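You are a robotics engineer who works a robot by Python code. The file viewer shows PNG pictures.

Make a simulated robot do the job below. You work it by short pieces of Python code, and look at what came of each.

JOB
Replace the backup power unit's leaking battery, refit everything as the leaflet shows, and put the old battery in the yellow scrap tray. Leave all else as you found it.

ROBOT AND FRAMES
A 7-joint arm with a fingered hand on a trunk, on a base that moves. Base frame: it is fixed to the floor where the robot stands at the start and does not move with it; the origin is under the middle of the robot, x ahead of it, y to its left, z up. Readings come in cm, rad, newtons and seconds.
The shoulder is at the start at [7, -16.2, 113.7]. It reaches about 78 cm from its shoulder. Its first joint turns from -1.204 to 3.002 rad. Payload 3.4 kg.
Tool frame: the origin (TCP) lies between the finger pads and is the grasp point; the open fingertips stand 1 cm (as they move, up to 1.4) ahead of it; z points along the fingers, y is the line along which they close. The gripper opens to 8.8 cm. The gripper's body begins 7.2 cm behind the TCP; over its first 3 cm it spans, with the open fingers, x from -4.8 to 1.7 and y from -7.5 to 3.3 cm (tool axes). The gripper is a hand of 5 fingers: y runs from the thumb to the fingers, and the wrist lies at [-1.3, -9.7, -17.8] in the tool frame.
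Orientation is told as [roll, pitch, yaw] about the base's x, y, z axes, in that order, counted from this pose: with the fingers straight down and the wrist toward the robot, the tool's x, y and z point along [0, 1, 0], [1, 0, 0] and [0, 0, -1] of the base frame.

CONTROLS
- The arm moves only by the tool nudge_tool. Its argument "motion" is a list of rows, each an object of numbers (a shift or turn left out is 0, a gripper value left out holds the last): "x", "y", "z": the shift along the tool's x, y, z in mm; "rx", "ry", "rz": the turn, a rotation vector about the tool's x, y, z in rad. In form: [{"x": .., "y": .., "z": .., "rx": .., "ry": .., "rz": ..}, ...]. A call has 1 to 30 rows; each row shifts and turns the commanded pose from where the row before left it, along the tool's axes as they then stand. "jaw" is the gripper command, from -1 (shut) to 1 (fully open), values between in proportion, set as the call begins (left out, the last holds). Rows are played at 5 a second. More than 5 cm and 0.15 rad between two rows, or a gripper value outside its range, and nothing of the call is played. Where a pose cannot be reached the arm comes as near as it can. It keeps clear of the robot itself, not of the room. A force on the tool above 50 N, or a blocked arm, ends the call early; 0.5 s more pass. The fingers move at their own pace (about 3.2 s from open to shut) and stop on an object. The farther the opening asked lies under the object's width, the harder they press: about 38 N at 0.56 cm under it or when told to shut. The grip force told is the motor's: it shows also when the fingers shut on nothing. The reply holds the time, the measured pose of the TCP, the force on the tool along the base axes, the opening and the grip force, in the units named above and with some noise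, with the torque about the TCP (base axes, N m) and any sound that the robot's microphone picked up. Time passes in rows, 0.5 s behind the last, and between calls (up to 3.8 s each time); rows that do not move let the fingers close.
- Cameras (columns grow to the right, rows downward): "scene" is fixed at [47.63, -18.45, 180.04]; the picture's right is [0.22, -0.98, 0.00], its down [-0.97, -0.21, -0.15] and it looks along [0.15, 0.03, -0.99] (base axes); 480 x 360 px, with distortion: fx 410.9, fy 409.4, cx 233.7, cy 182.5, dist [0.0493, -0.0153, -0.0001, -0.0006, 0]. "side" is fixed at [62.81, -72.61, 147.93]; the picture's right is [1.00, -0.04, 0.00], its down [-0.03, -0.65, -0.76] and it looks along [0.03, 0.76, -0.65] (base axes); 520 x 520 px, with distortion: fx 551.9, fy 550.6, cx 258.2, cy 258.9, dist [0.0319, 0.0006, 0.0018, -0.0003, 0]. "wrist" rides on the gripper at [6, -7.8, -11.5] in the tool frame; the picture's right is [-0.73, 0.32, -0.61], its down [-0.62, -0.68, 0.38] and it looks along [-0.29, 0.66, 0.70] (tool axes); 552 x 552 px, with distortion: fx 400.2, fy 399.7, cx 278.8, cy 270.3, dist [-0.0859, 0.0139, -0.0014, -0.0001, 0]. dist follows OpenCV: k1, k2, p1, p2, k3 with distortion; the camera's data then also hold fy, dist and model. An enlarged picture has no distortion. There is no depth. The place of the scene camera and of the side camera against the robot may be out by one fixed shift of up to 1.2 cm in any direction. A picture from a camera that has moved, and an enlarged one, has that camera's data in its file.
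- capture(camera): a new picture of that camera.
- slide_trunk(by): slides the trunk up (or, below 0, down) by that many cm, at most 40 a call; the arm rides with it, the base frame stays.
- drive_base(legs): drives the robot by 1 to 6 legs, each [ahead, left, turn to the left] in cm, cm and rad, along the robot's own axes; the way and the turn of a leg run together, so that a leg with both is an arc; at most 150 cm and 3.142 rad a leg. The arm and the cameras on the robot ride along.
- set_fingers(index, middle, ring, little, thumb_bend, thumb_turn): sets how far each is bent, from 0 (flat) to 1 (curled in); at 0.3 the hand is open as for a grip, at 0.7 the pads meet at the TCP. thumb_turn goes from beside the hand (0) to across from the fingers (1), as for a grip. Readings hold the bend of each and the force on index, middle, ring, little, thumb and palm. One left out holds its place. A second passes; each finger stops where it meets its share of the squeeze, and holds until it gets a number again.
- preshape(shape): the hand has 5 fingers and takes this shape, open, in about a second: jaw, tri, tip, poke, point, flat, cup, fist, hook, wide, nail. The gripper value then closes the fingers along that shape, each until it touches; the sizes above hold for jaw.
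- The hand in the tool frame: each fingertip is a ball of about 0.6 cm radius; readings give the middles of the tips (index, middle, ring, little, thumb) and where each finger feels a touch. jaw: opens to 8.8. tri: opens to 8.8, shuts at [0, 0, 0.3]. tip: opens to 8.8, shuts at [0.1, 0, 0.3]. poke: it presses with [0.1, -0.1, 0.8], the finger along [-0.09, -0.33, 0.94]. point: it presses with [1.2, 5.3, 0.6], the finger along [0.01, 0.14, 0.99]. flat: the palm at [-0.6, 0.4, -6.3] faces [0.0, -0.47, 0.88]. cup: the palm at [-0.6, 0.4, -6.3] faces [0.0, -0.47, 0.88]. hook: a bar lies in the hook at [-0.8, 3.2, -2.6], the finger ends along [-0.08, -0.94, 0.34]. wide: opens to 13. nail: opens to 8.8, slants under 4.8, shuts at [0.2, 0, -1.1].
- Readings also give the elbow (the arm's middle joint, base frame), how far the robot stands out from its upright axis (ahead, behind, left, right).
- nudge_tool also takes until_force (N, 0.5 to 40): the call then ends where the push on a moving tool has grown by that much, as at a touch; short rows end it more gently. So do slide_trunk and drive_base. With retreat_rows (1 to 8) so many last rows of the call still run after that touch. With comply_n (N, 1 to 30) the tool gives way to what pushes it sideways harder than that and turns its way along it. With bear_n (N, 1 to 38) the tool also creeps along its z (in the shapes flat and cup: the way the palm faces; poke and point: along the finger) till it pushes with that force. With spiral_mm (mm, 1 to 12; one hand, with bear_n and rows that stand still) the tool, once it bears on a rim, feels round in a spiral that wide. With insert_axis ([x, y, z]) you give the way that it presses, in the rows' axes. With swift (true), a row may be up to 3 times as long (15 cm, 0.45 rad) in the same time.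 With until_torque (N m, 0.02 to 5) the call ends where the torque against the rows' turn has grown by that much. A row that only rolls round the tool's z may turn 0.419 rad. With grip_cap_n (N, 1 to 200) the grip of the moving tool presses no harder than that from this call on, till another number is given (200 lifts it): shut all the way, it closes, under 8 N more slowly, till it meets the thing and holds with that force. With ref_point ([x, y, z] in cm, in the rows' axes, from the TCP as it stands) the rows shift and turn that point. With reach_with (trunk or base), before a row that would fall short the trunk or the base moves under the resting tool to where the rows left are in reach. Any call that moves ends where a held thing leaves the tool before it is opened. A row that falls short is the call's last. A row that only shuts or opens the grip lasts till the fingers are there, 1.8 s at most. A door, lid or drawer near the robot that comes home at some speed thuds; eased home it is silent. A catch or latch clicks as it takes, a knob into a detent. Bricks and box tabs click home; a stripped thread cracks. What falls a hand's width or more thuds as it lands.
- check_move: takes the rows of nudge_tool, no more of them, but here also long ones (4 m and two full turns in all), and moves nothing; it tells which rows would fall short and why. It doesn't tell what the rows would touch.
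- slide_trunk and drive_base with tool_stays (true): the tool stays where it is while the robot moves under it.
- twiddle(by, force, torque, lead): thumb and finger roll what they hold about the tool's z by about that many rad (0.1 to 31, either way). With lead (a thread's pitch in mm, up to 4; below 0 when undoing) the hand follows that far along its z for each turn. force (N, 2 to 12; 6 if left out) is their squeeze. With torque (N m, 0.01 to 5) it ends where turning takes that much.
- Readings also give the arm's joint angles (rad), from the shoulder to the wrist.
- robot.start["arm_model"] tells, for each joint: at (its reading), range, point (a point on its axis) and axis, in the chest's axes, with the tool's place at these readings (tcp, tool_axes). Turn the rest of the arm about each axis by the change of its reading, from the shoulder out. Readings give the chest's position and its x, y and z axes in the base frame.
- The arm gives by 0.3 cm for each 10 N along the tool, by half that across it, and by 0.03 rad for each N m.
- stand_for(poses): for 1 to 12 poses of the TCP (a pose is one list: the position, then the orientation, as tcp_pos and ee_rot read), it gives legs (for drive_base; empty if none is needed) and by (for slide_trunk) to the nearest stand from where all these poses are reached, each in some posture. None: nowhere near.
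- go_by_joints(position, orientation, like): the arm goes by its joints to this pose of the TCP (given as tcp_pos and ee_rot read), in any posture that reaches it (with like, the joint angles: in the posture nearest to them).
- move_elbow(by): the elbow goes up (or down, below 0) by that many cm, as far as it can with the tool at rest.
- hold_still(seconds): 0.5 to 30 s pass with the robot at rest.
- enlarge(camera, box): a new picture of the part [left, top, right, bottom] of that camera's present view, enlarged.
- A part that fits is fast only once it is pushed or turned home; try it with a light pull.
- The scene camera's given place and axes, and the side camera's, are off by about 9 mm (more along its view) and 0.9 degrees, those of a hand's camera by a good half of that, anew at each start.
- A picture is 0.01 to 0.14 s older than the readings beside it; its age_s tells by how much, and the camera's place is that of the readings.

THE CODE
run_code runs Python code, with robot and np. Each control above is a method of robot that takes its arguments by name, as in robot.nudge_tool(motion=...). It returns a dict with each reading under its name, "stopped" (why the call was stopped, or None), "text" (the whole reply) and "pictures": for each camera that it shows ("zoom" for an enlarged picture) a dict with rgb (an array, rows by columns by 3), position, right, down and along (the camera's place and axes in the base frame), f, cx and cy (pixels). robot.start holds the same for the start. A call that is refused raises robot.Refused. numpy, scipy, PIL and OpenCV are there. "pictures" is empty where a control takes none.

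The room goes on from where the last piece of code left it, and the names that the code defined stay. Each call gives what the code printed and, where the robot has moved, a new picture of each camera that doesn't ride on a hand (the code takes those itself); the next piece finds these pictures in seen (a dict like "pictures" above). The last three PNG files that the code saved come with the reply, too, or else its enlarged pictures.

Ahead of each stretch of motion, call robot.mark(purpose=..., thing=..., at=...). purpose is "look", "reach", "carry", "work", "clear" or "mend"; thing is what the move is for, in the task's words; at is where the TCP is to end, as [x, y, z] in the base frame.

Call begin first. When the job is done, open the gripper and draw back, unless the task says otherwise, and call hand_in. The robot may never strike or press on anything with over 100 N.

Request:
begin()

```text
The code runs in /workdir/runs/start0.
time: 0.0
tcp_pos: [43.14, -14.38, 97.08]
ee_rot: [0.0, 0.002, -0.001]
force: [0.0, -0.9, 0.6]
wrist_torque: [0.0, -0.04, 0.0]
width: 8.79
grip_force: 0.0
shape: jaw
bend: [0.3, 0.3, 0.3, 0.3, 0.3, 0.97]
finger forces: [0.0, 0.0, 0.1, 0.0, 0.1, 0.0]
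fingertips: [[0.5, 4.9, 0.22], [-0.87, 4.99, 0.31], [-2.28, 5.02, 0.0], [-3.59, 4.8, -1.58], [-0.06, -5.02, 0.13]]
joint angles: [1.754, 0.991, -1.719, 2.4, 0.997, -1.412, 1.475]
elbow: [25.99, -40.56, 116.95]
trunk travel left (down, up): [-62.3, 31.7]
robot x, y, heading: [0.29, 0.18, -0.005]
stands out: [49.4, 26.1, 26.1, 47.0]
chest position: [0.11, -0.2, 113.65]
chest axes: [[1.0, 0.0, -0.0006], [0.0, 1.0, 0.0018], [0.0006, -0.0018, 1.0]]
at 0 s; pictures: scene, side
```

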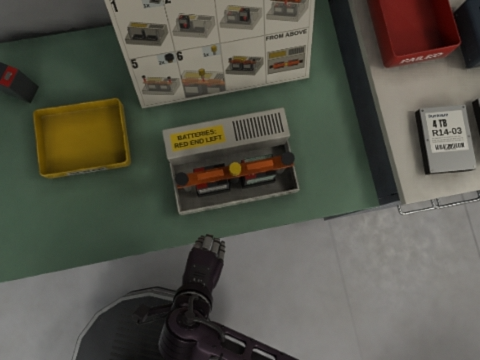

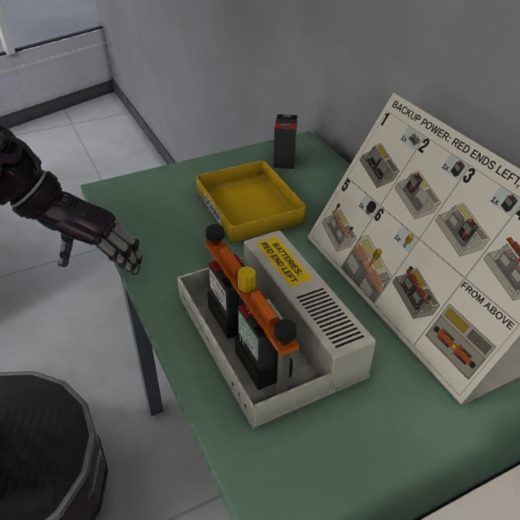

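```python
from PIL import Image
import cv2
def sv(p,name):
    Image.fromarray(np.asarray(p['rgb']).astype(np.uint8)).save(name)
print(robot.start.keys())
print(robot.start['arm_model'])
r=robot.enlarge(camera='side',box=[300,80,520,300]); sv(r['pictures']['zoom'],'a.png'); print(r['text']); print(r['pictures']['zoom']['rgb'].shape)
r=robot.enlarge(camera='side',box=[320,210,520,410]); sv(r['pictures']['zoom'],'b.png')
r=robot.enlarge(camera='side',box=[170,210,390,430]); sv(r['pictures']['zoom'],'c.png')
```

```text
dict_keys(['stopped', 'text', 'time', 'tcp_pos', 'ee_rot', 'force', 'wrist_torque', 'width', 'grip_force', 'shape', 'bend', 'finger forces', 'fingertips', 'joint angles', 'elbow', 'trunk travel left (down, up)', 'robot x, y, heading', 'stands out', 'chest position', 'chest axes', 'pictures', 'arm_model'])
{'at': [1.75336, 0.99152, -1.71985, 2.39983, 0.99746, -1.41197, 1.47428], 'range': [[-1.15192, 2.96706], [-0.40143, 2.56563], [-2.56563, 2.56563], [0.03491, 2.51327], [-2.86234, 2.86234], [-1.41372, 1.41372], [-3.00197, 3.00197]], 'point': [[6.94, -9.31, 0.02], [6.94, -15.97, 0.03], [11.92, -23.72, 0.97], [25.96, -40.27, 3.17], [30.2, -32.54, 2.77], [33.24, -15.09, 1.49], [36.55, -15.11, -2.9]], 'axis': [[0.0, -1.0, 0.0018], [0.1821, -0.0017, -0.9833], [0.5382, -0.8367, 0.1012], [-0.0579, 0.083, 0.9949], [0.1713, 0.9826, -0.072], [0.7948, -0.0946, 0.5995], [0.602, -0.0026, -0.7985]], 'slides': [False, False, False, False, False, False, False], 'tcp': [42.93, -13.89, -16.29], 'tool_axes': [[0.0001, 1.0, -0.0032], [1.0, -0.0001, 0.0002], [0.0002, -0.0032, -1.0]]}
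2.36 times; it has an f, cx and cy of its own
(520, 520, 3)
at 0 s; pictures: a.png, b.png, c.png
```

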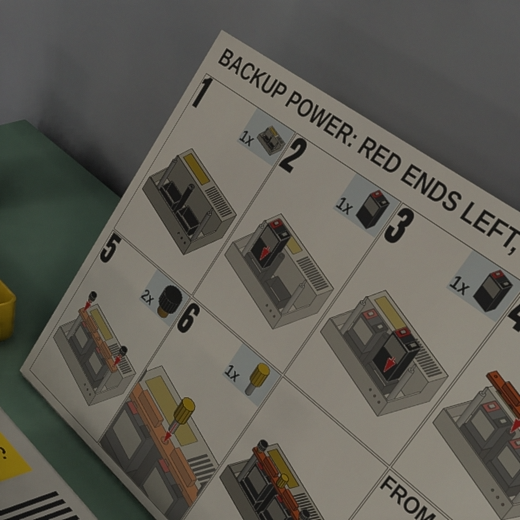

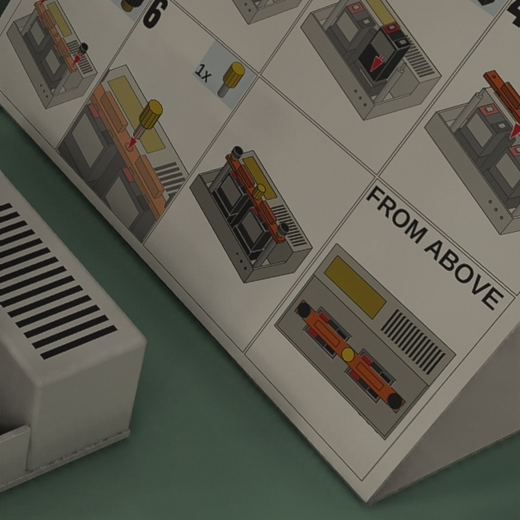

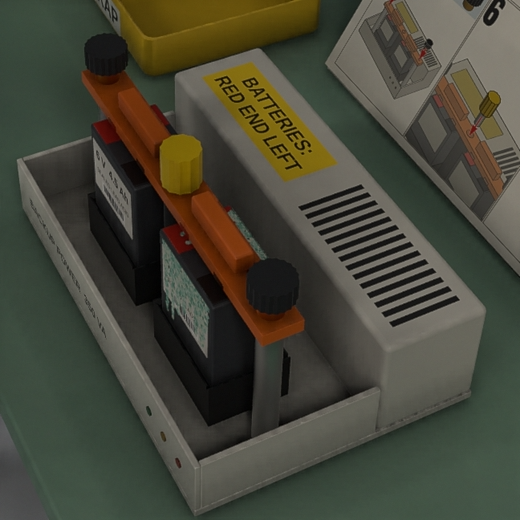

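```python
def zoom(cam,box,name=None,scale=2):
    r=robot.enlarge(camera=cam,box=list(box)); p=r['pictures']['zoom']
    if name:
        im=Image.fromarray(np.asarray(p['rgb']).astype(np.uint8))
        im=im.resize((int(im.width*scale),int(im.height*scale)),Image.LANCZOS); im.save(name)
    return p
z1=zoom('scene',[100,0,320,120],'a.png')
z2=zoom('scene',[150,100,310,220],'b.png')
z3=zoom('scene',[0,40,140,190],'c.png')
print({k:v for k,v in z2.items() if k!='rgb'})
print({k:v for k,v in robot.start['pictures']['scene'].items() if k!='rgb'})
print({k:v for k,v in robot.start['pictures']['side'].items() if k!='rgb'})
```

```text
{'position': array([ 47.63, -18.45, 180.04]), 'right': array([ 0.2152, -0.9766,  0.    ]), 'down': array([-0.9657, -0.2128, -0.1489]), 'along': array([ 0.1454,  0.032 , -0.9889]), 'f': 1224.7, 'cx': 250.8, 'cy': 246.2, 'age_s': 0.114}
{'position': array([ 47.63, -18.45, 180.04]), 'right': array([ 0.2152, -0.9766,  0.    ]), 'down': array([-0.9657, -0.2128, -0.1489]), 'along': array([ 0.1454,  0.032 , -0.9889]), 'f': 410.9, 'cx': 233.7, 'cy': 182.5, 'fy': 409.4, 'dist': array([ 0.0493, -0.0153, -0.0001, -0.0006,  0.    ]), 'model': 'radial', 'age_s': 0.114}
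{'position': array([ 62.81, -72.61, 147.93]), 'right': array([ 0.9992, -0.0398,  0.    ]), 'down': array([-0.0258, -0.6473, -0.7618]), 'along': array([ 0.0303,  0.7612, -0.6478]), 'f': 551.9, 'cx': 258.2, 'cy': 258.9, 'fy': 550.6, 'dist': array([ 0.0319,  0.0006,  0.0018, -0.0003,  0.    ]), 'model': 'radial', 'age_s': 0.085}
at 0 s; pictures: a.png, b.png, c.png
```

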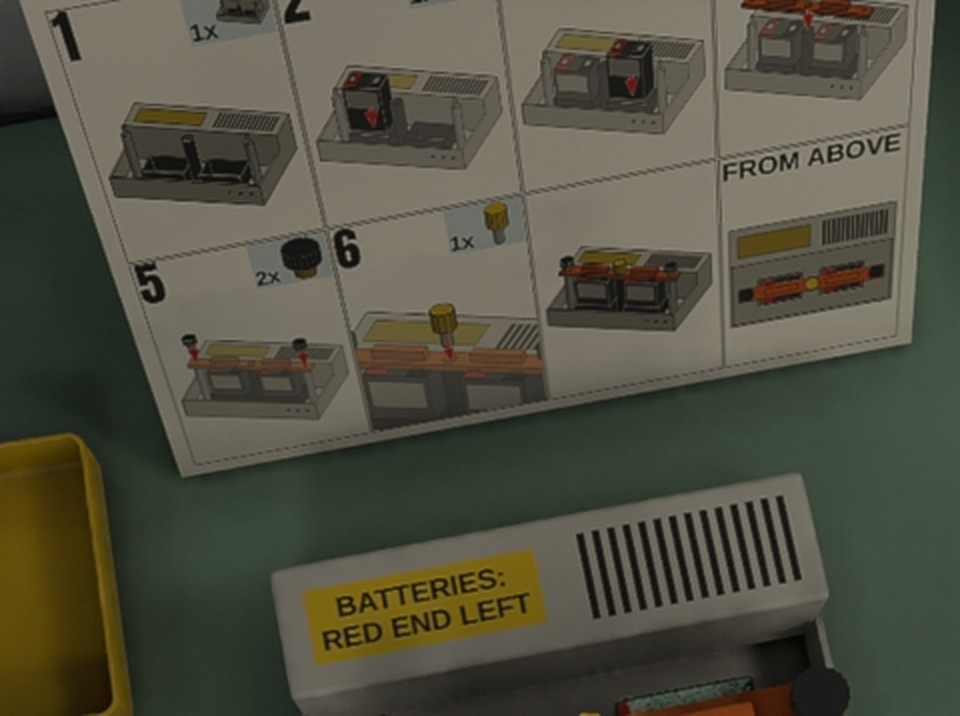

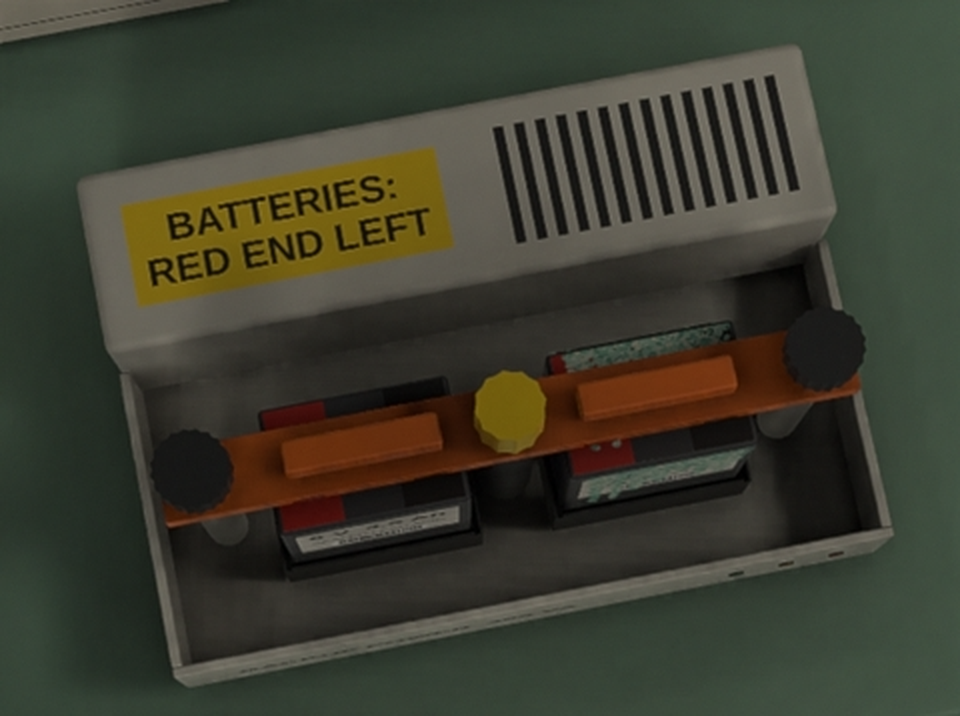

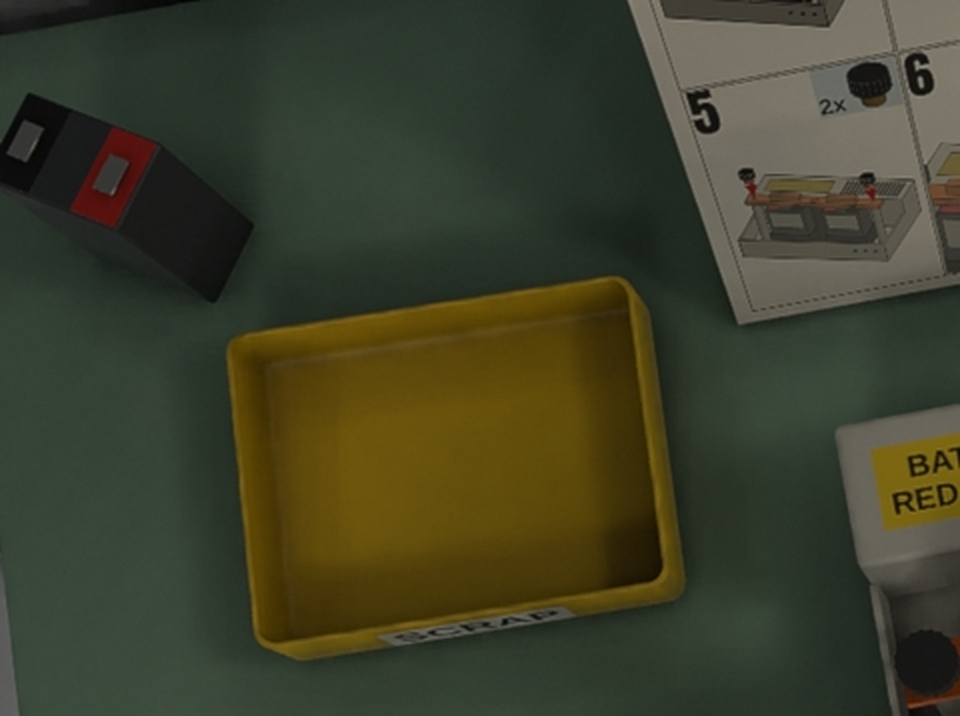

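```python
r=robot.capture(camera='wrist'); w0=r['pictures']['wrist']; sv(w0,'a.png')
print({k:v for k,v in w0.items() if k!='rgb'})
z1=zoom('scene',[125,38,235,108],'b.png')
z3=zoom('side',[330,190,430,290],'c.png')
```

```text
{'position': array([ 35.44,  -8.45, 108.73]), 'right': array([ 0.3234, -0.7258,  0.6072]), 'down': array([-0.681 , -0.624 , -0.3833]), 'along': array([ 0.657 , -0.2896, -0.696 ]), 'f': 400.2, 'cx': 278.8, 'cy': 270.3, 'fy': 399.7, 'dist': array([-0.0859,  0.0139, -0.0014, -0.0001,  0.    ]), 'model': 'radial', 'age_s': 0.037}
at 0 s; pictures: a.png, b.png, c.png
```

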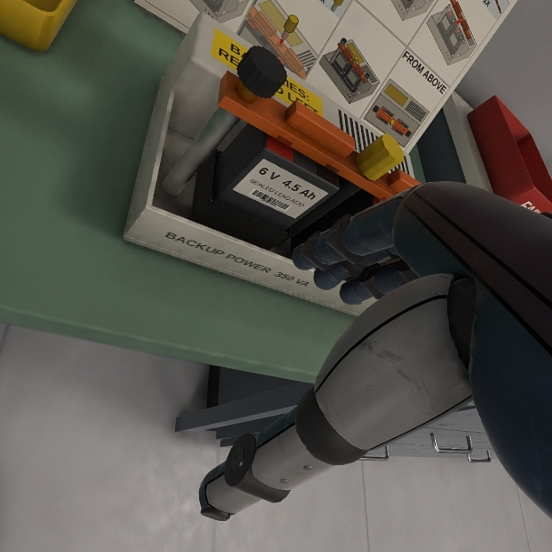

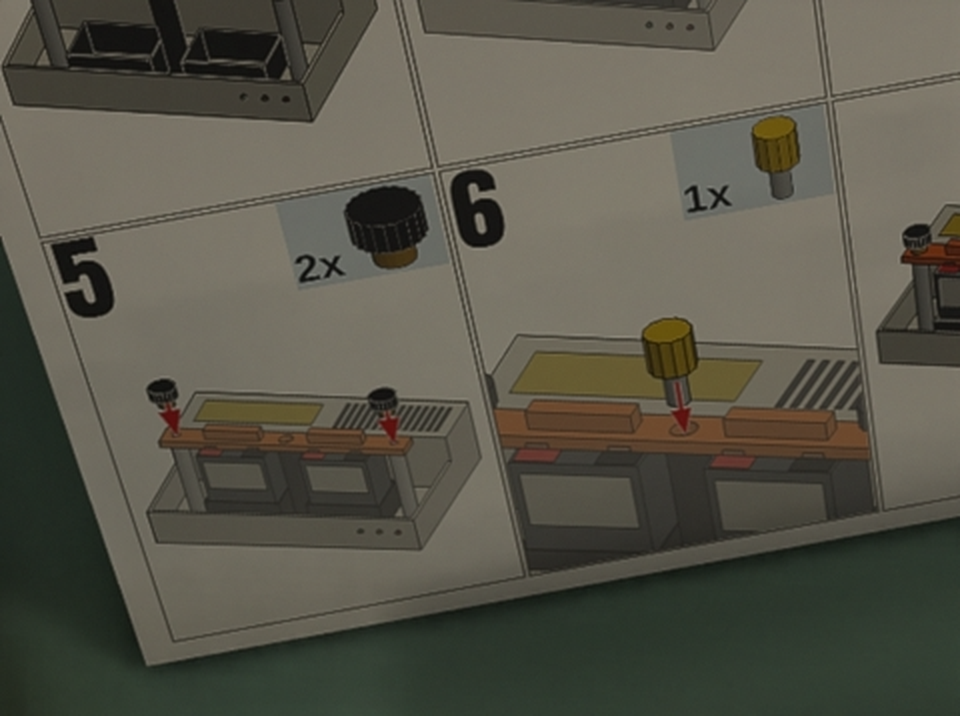

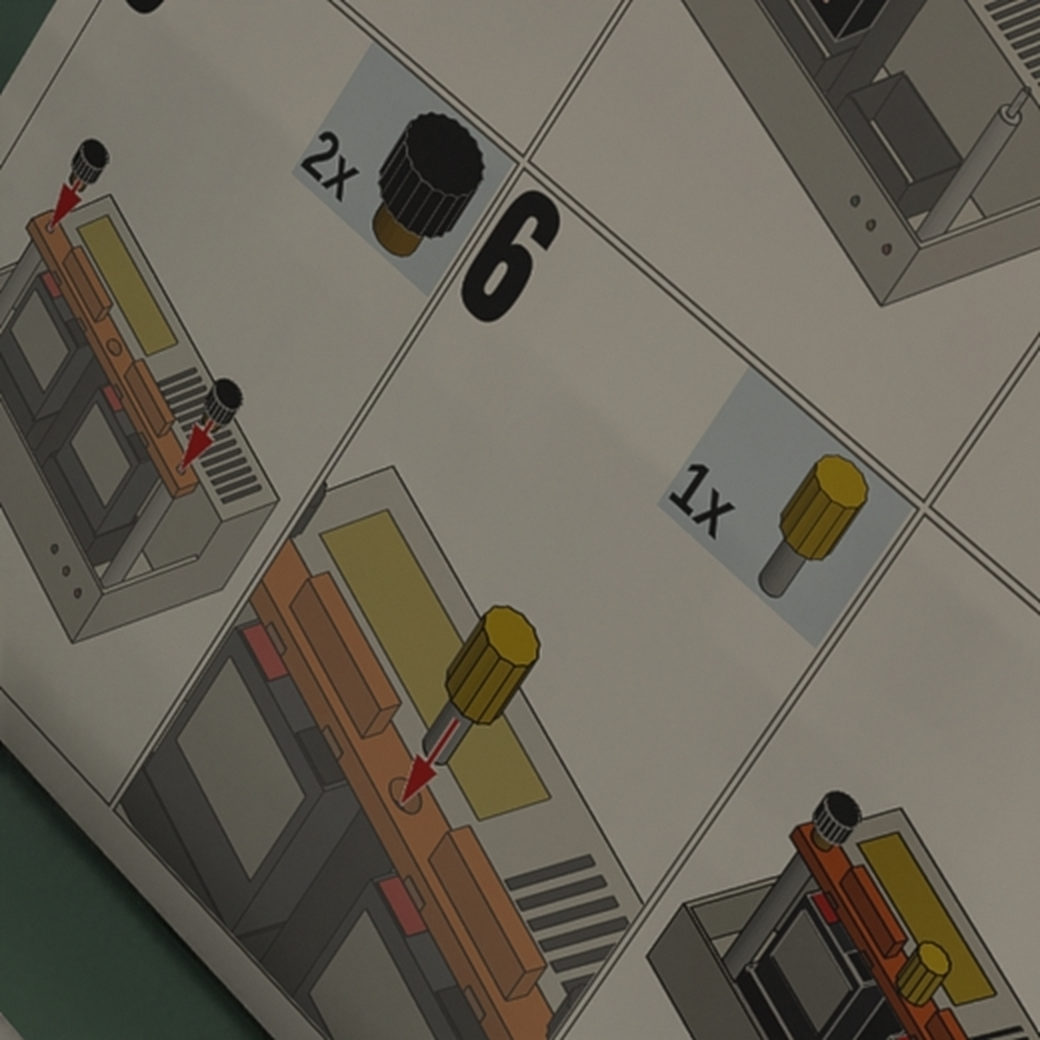

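```python
zw1=zoom('wrist',[200,30,330,160],'a.png',scale=1.8)
zw2=zoom('wrist',[310,100,440,230],'b.png',scale=1.8)
zw3=zoom('wrist',[330,0,520,190],'c.png',scale=1.8)
print(zw1['rgb'].shape)
```

```text
(552, 552, 3)
at 0 s; pictures: a.png, b.png, c.png
```

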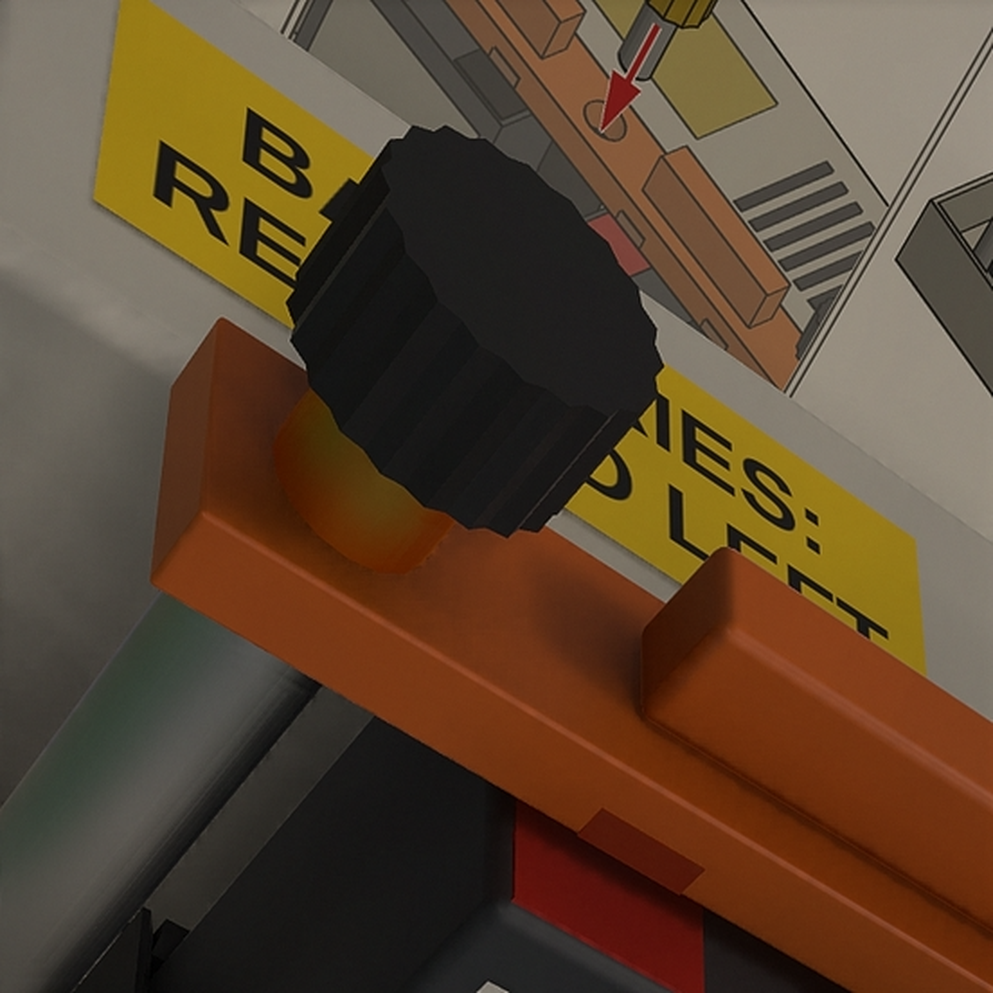

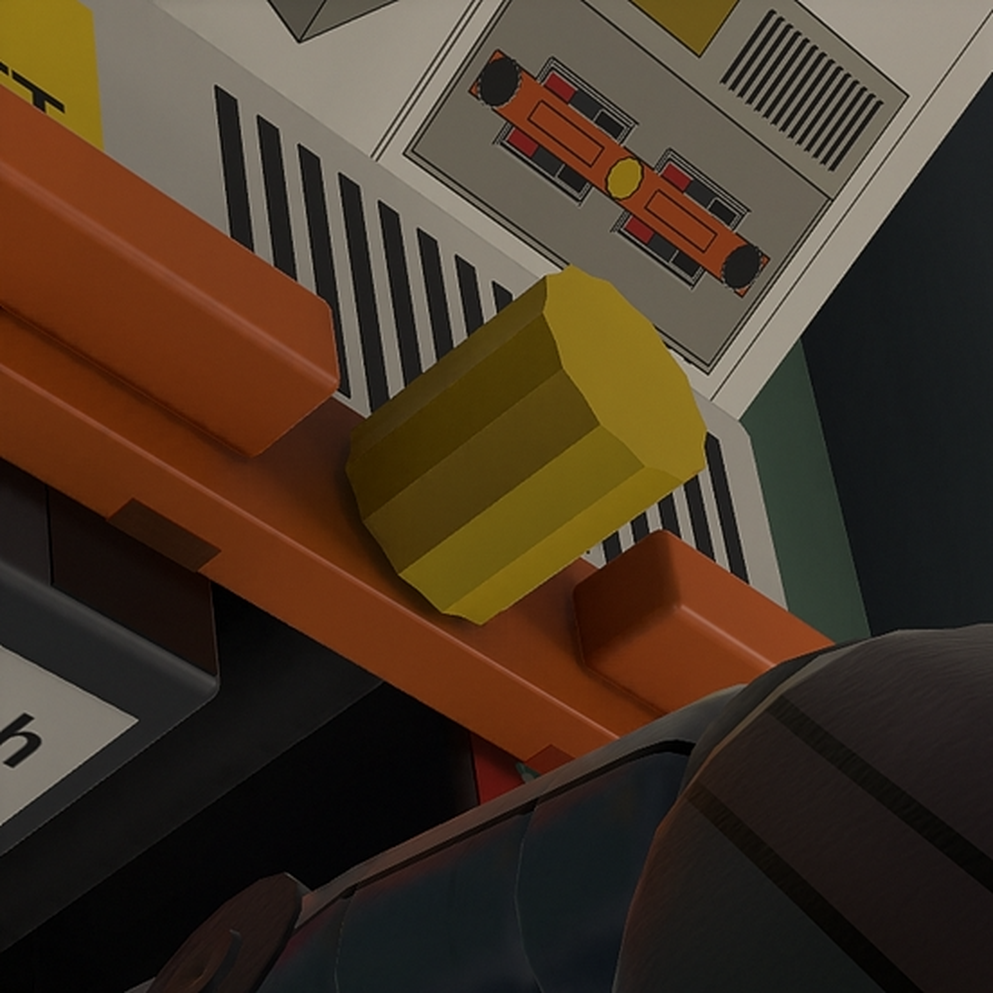

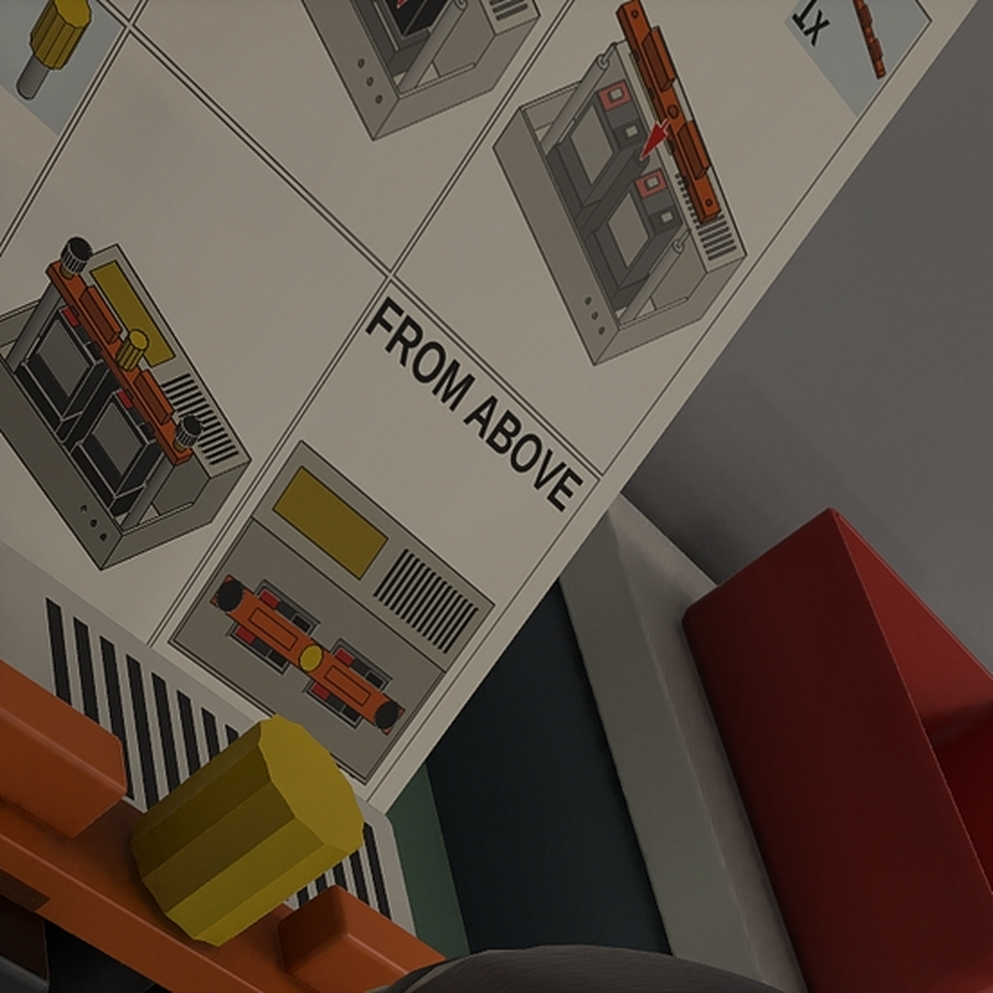

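```python
zs1=zoom('side',[185,215,275,305],'a.png')
zs2=zoom('side',[225,280,315,370],'b.png')
zs3=zoom('side',[240,95,330,185],'c.png')
```

```text
at 0 s; pictures: a.png, b.png, c.png
```

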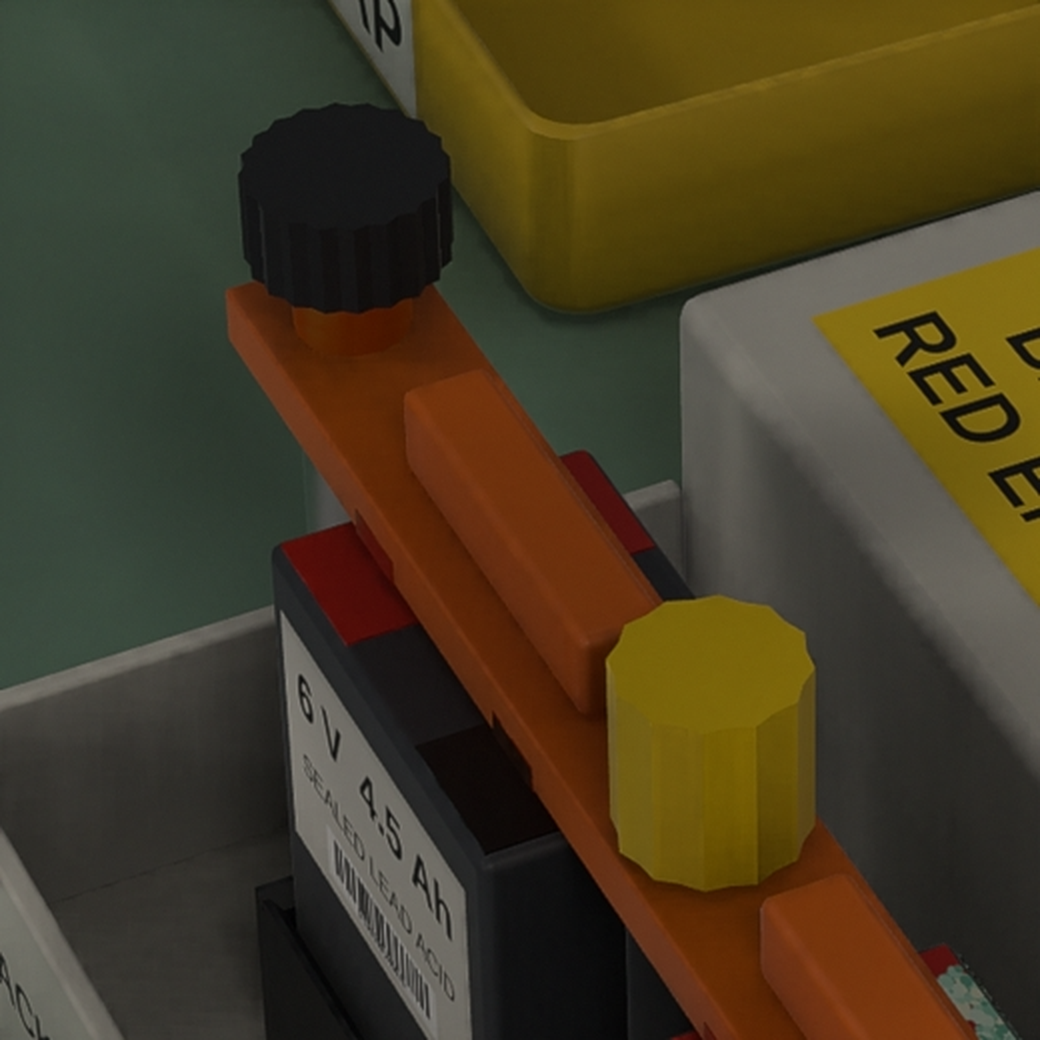

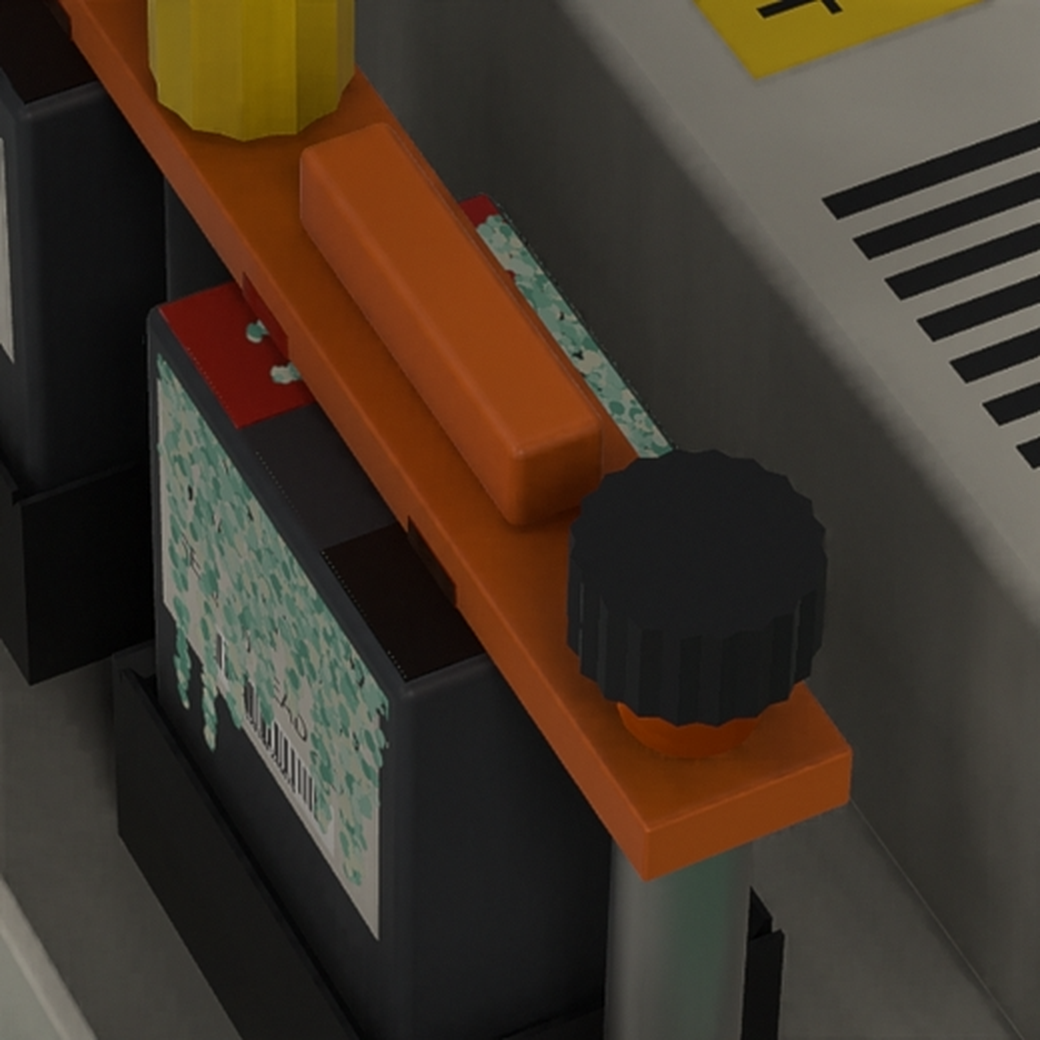

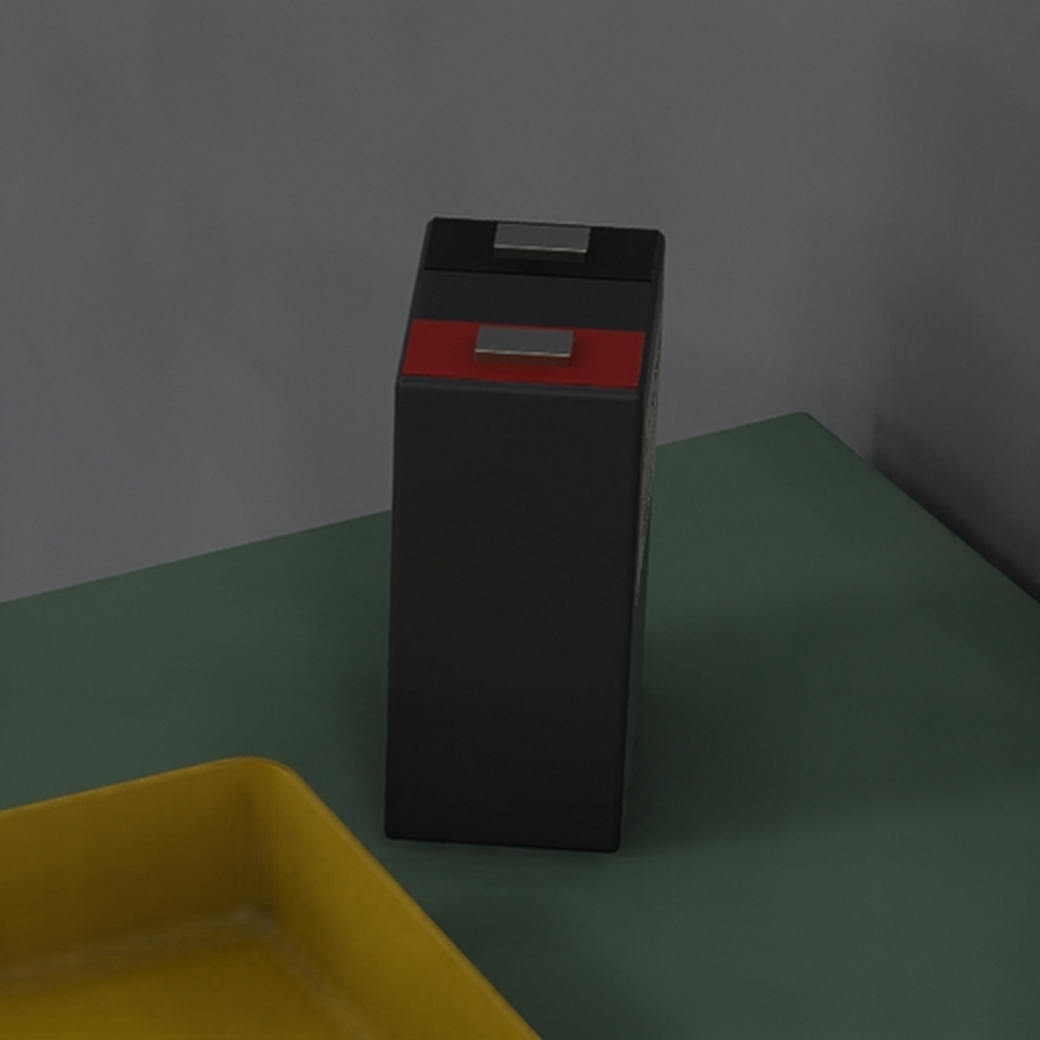

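```python
def zoom(cam,box,name=None,scale=2,gain=1.0):
    r=robot.enlarge(camera=cam,box=[int(round(b)) for b in box]); p=r['pictures']['zoom']
    p['scale']=scale; p['cam']=cam
    if name:
        a=np.asarray(p['rgb']).astype(float)
        if gain!=1.0: a=255*(a/255)**(1/gain)
        im=Image.fromarray(np.clip(a,0,255).astype(np.uint8))
        im=im.resize((int(im.width*scale),int(im.height*scale)),Image.LANCZOS); im.save(name)
    return p
for p in (zs1,zs2,zs3): p['scale']=2; p['cam']='side'
for p in (zw1,zw2,zw3): p['scale']=993/552; p['cam']='wrist'
z2['scale']=2; z2['cam']='scene'
zc1=zoom('scene',[165,155,245,215],'a.png',gain=1.6)
zc2=zoom('scene',[222,138,302,198],'b.png',gain=1.6)
zc3=zoom('scene',[0,50,80,110],'c.png',gain=1.6)
```

```text
at 0 s; pictures: a.png, b.png, c.png
```

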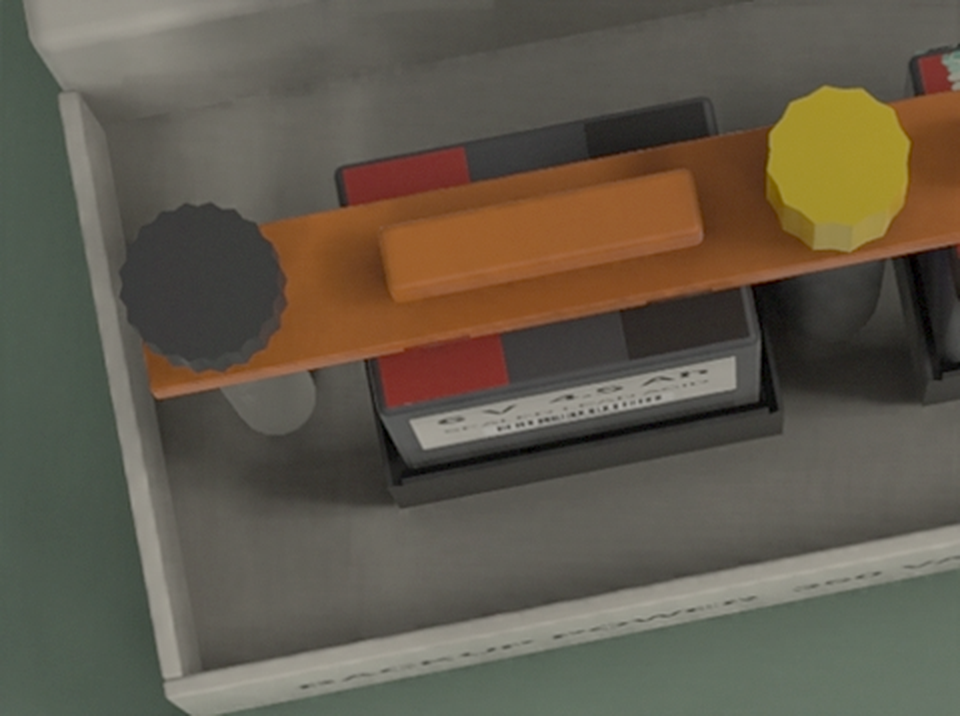

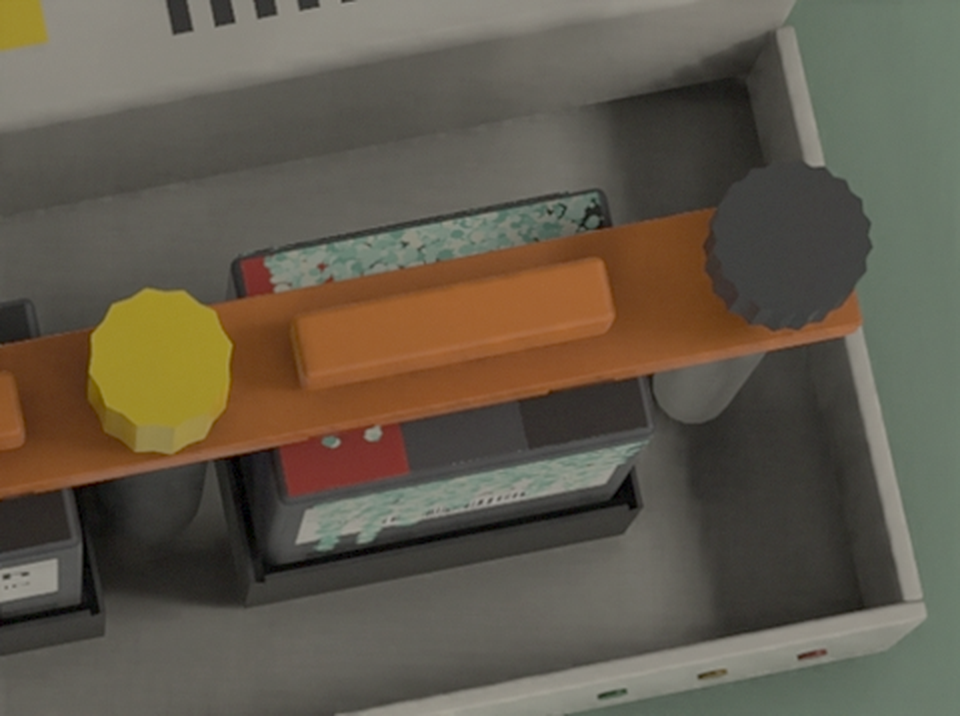

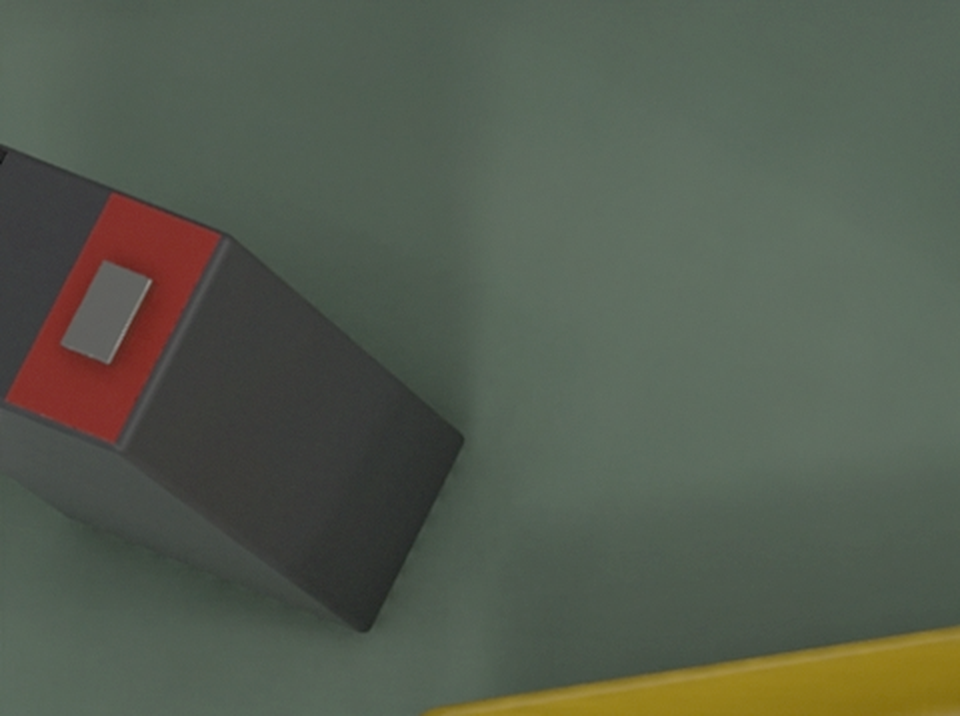

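```python
from scipy.spatial.transform import Rotation as Rot
R0=np.array([[0,1,0],[1,0,0],[0,0,-1]],float).T
def rpy2R(e): return Rot.from_euler('xyz',e).as_matrix()@R0
def R2rpy(R): return Rot.from_matrix(R@R0.T).as_euler('xyz')
def camR(p): return np.array([p['right'],p['down'],p['along']],float)
def proj(p,X):
    X=np.atleast_2d(np.array(X,float)); c=(X-p['position'])@camR(p).T
    x=c[:,0]/c[:,2]; y=c[:,1]/c[:,2]
    if 'dist' in p:
        k1,k2,p1,p2,k3=p['dist']; r2=x*x+y*y; d=1+k1*r2+k2*r2**2+k3*r2**3
        x,y=x*d+2*p1*x*y+p2*(r2+2*x*x), y*d+p1*(r2+2*y*y)+2*p2*x*y
    uv=np.c_[p['f']*x+p['cx'],p.get('fy',p['f'])*y+p['cy']]
    s=p.get('scale',1)
    return (uv+0.5)*s-0.5
def ray(p,uv):
    s=p.get('scale',1); u=(uv[0]+0.5)/s-0.5; v=(uv[1]+0.5)/s-0.5
    if 'dist' in p:
        K=np.array([[p['f'],0,p['cx']],[0,p['fy'],p['cy']],[0,0,1]])
        x,y=cv2.undistortPoints(np.array([[[u,v]]],float),K,np.array(p['dist']))[0,0]
    else: x=(u-p['cx'])/p['f']; y=(v-p['cy'])/p['f']
    d=camR(p).T@np.array([x,y,1.]); return np.array(p['position'],float),d/np.linalg.norm(d)
def tri(obs):
    A=np.zeros((3,3)); b=np.zeros(3); rs=[]
    for p,uv in obs:
        o,d=ray(p,uv); M=np.eye(3)-np.outer(d,d); A+=M; b+=M@o; rs.append((o,M))
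    X=np.linalg.solve(A,b); return X,[round(float(np.linalg.norm(M@(X-o))),2) for o,M in rs]
def onz(p,uv,z):
    o,d=ray(p,uv); return o+d*(z-o[2])/d[2]
from PIL import ImageDraw
def draw(name,p,pts,col=(255,0,255),r=4):
    im=Image.open(name); d=ImageDraw.Draw(im)
    for u,v in proj(p,pts):
        d.line([u-r,v,u+r,v],fill=col); d.line([u,v-r,u,v+r],fill=col)
    im.save(name)
np.set_printoptions(precision=3,suppress=True,linewidth=160)
S=robot.start
T0=np.array(S['tcp_pos']); Rt=rpy2R(S['ee_rot']); tips=T0+np.array(S['fingertips'])@Rt.T
print(tips)
zh1=zoom('side',[50,190,150,290],'a.png',gain=1.6); draw('a.png',zh1,tips)
zh2=zoom('scene',[165,225,245,285],'b.png',gain=1.6); draw('b.png',zh2,tips)
zh3=zoom('wrist',[150,200,490,540],'c.png',gain=1.6); draw('c.png',zh3,tips)
print(proj(zh1,tips),proj(zh2,tips),proj(zh3,tips))
print(tri([(z2,(192,470)),(zs1,(345,166)),(zw1,(521,272))]))
print(tri([(z2,(510,407)),(zs1,(711,664)),(zw2,(625,372))]))
print(tri([(z2,(826,347)),(zs2,(698,541))]))
```

```text
[[ 48.04  -13.885  96.85 ]
 [ 48.128 -15.255  96.76 ]
 [ 48.158 -16.665  97.07 ]
 [ 47.94  -17.975  98.65 ]
 [ 38.12  -14.435  96.96 ]]
[[890.814 812.268]
 [885.249 885.076]
 [870.178 939.534]
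 [821.416 918.189]
 [136.851 852.825]] [[562.392 147.39 ]
 [643.292 159.987]
 [725.161 176.294]
 [798.277 205.691]
 [460.412 747.487]] [[468.887 177.807]
 [530.891 233.396]
 [608.779 281.325]
 [743.168 308.713]
 [211.927 892.507]]
(array([58.568, -6.122, 97.239]), [0.92, 0.37, 1.0])
(array([ 62.954, -16.218,  97.458]), [0.84, 0.51, 0.91])
(array([ 67.731, -25.608,  96.511]), [0.37, 0.37])
at 0 s; pictures: a.png, b.png, c.png
```

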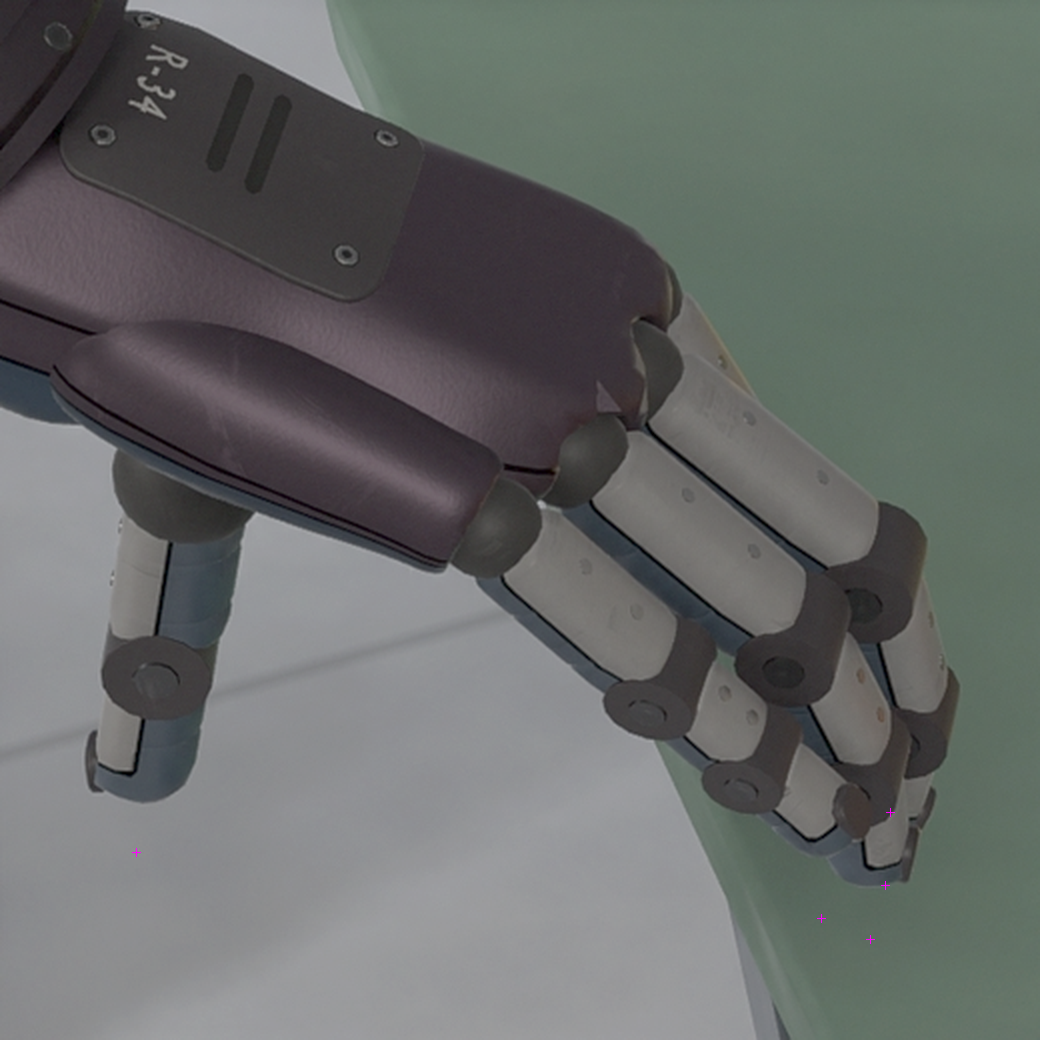

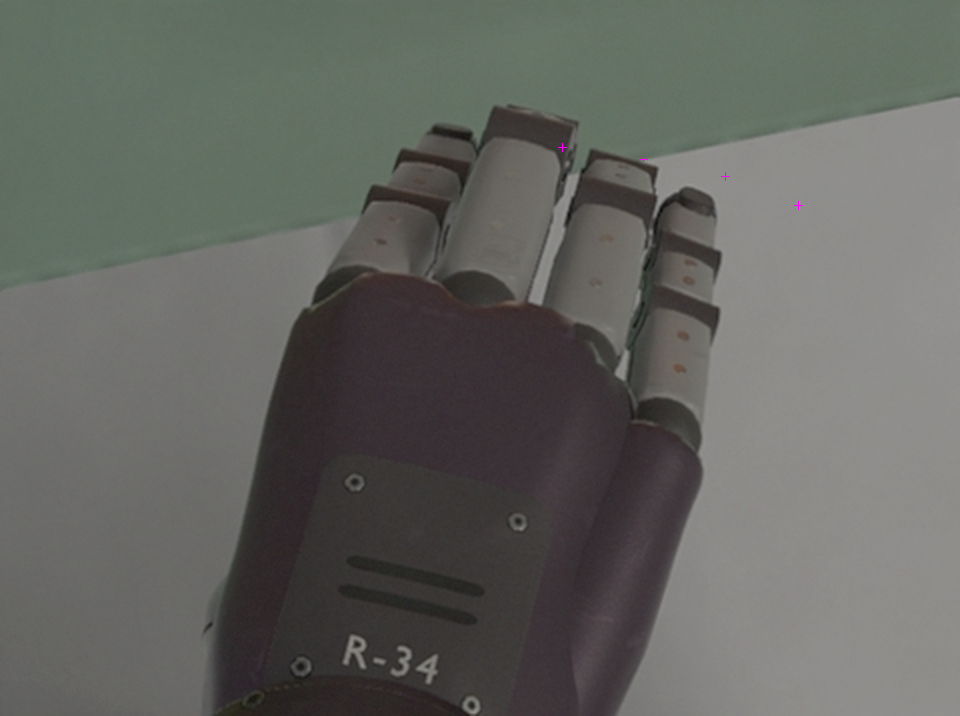

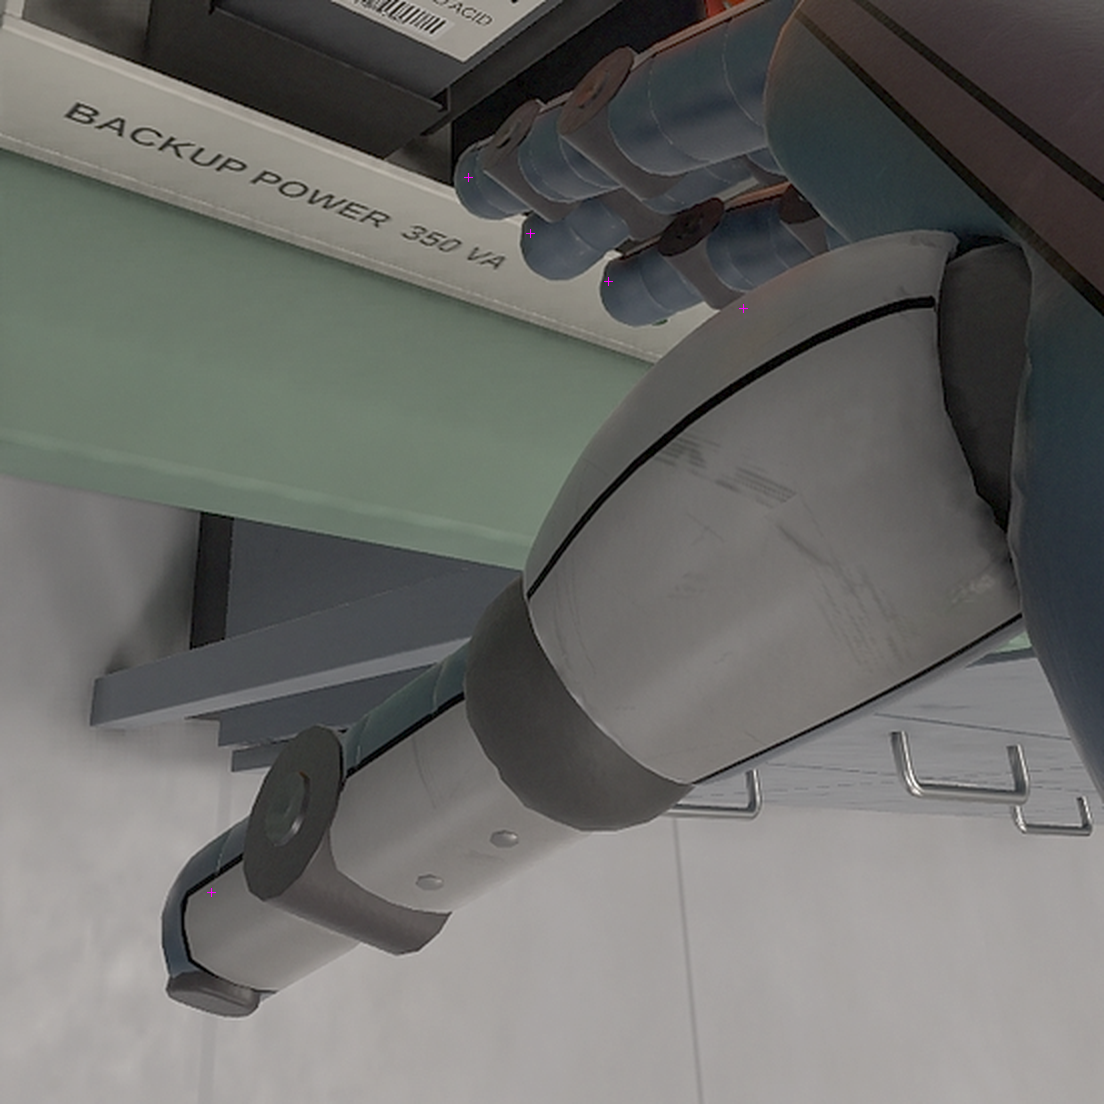

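```python
zc4=zoom('scene',[130,50,210,110],'a.png',gain=1.6)
zc5=zoom('scene',[245,25,325,85],'b.png',gain=1.6)
zs4=zoom('side',[400,290,520,410],'c.png',gain=1.6)
```

```text
at 0 s; pictures: a.png, b.png, c.png
```

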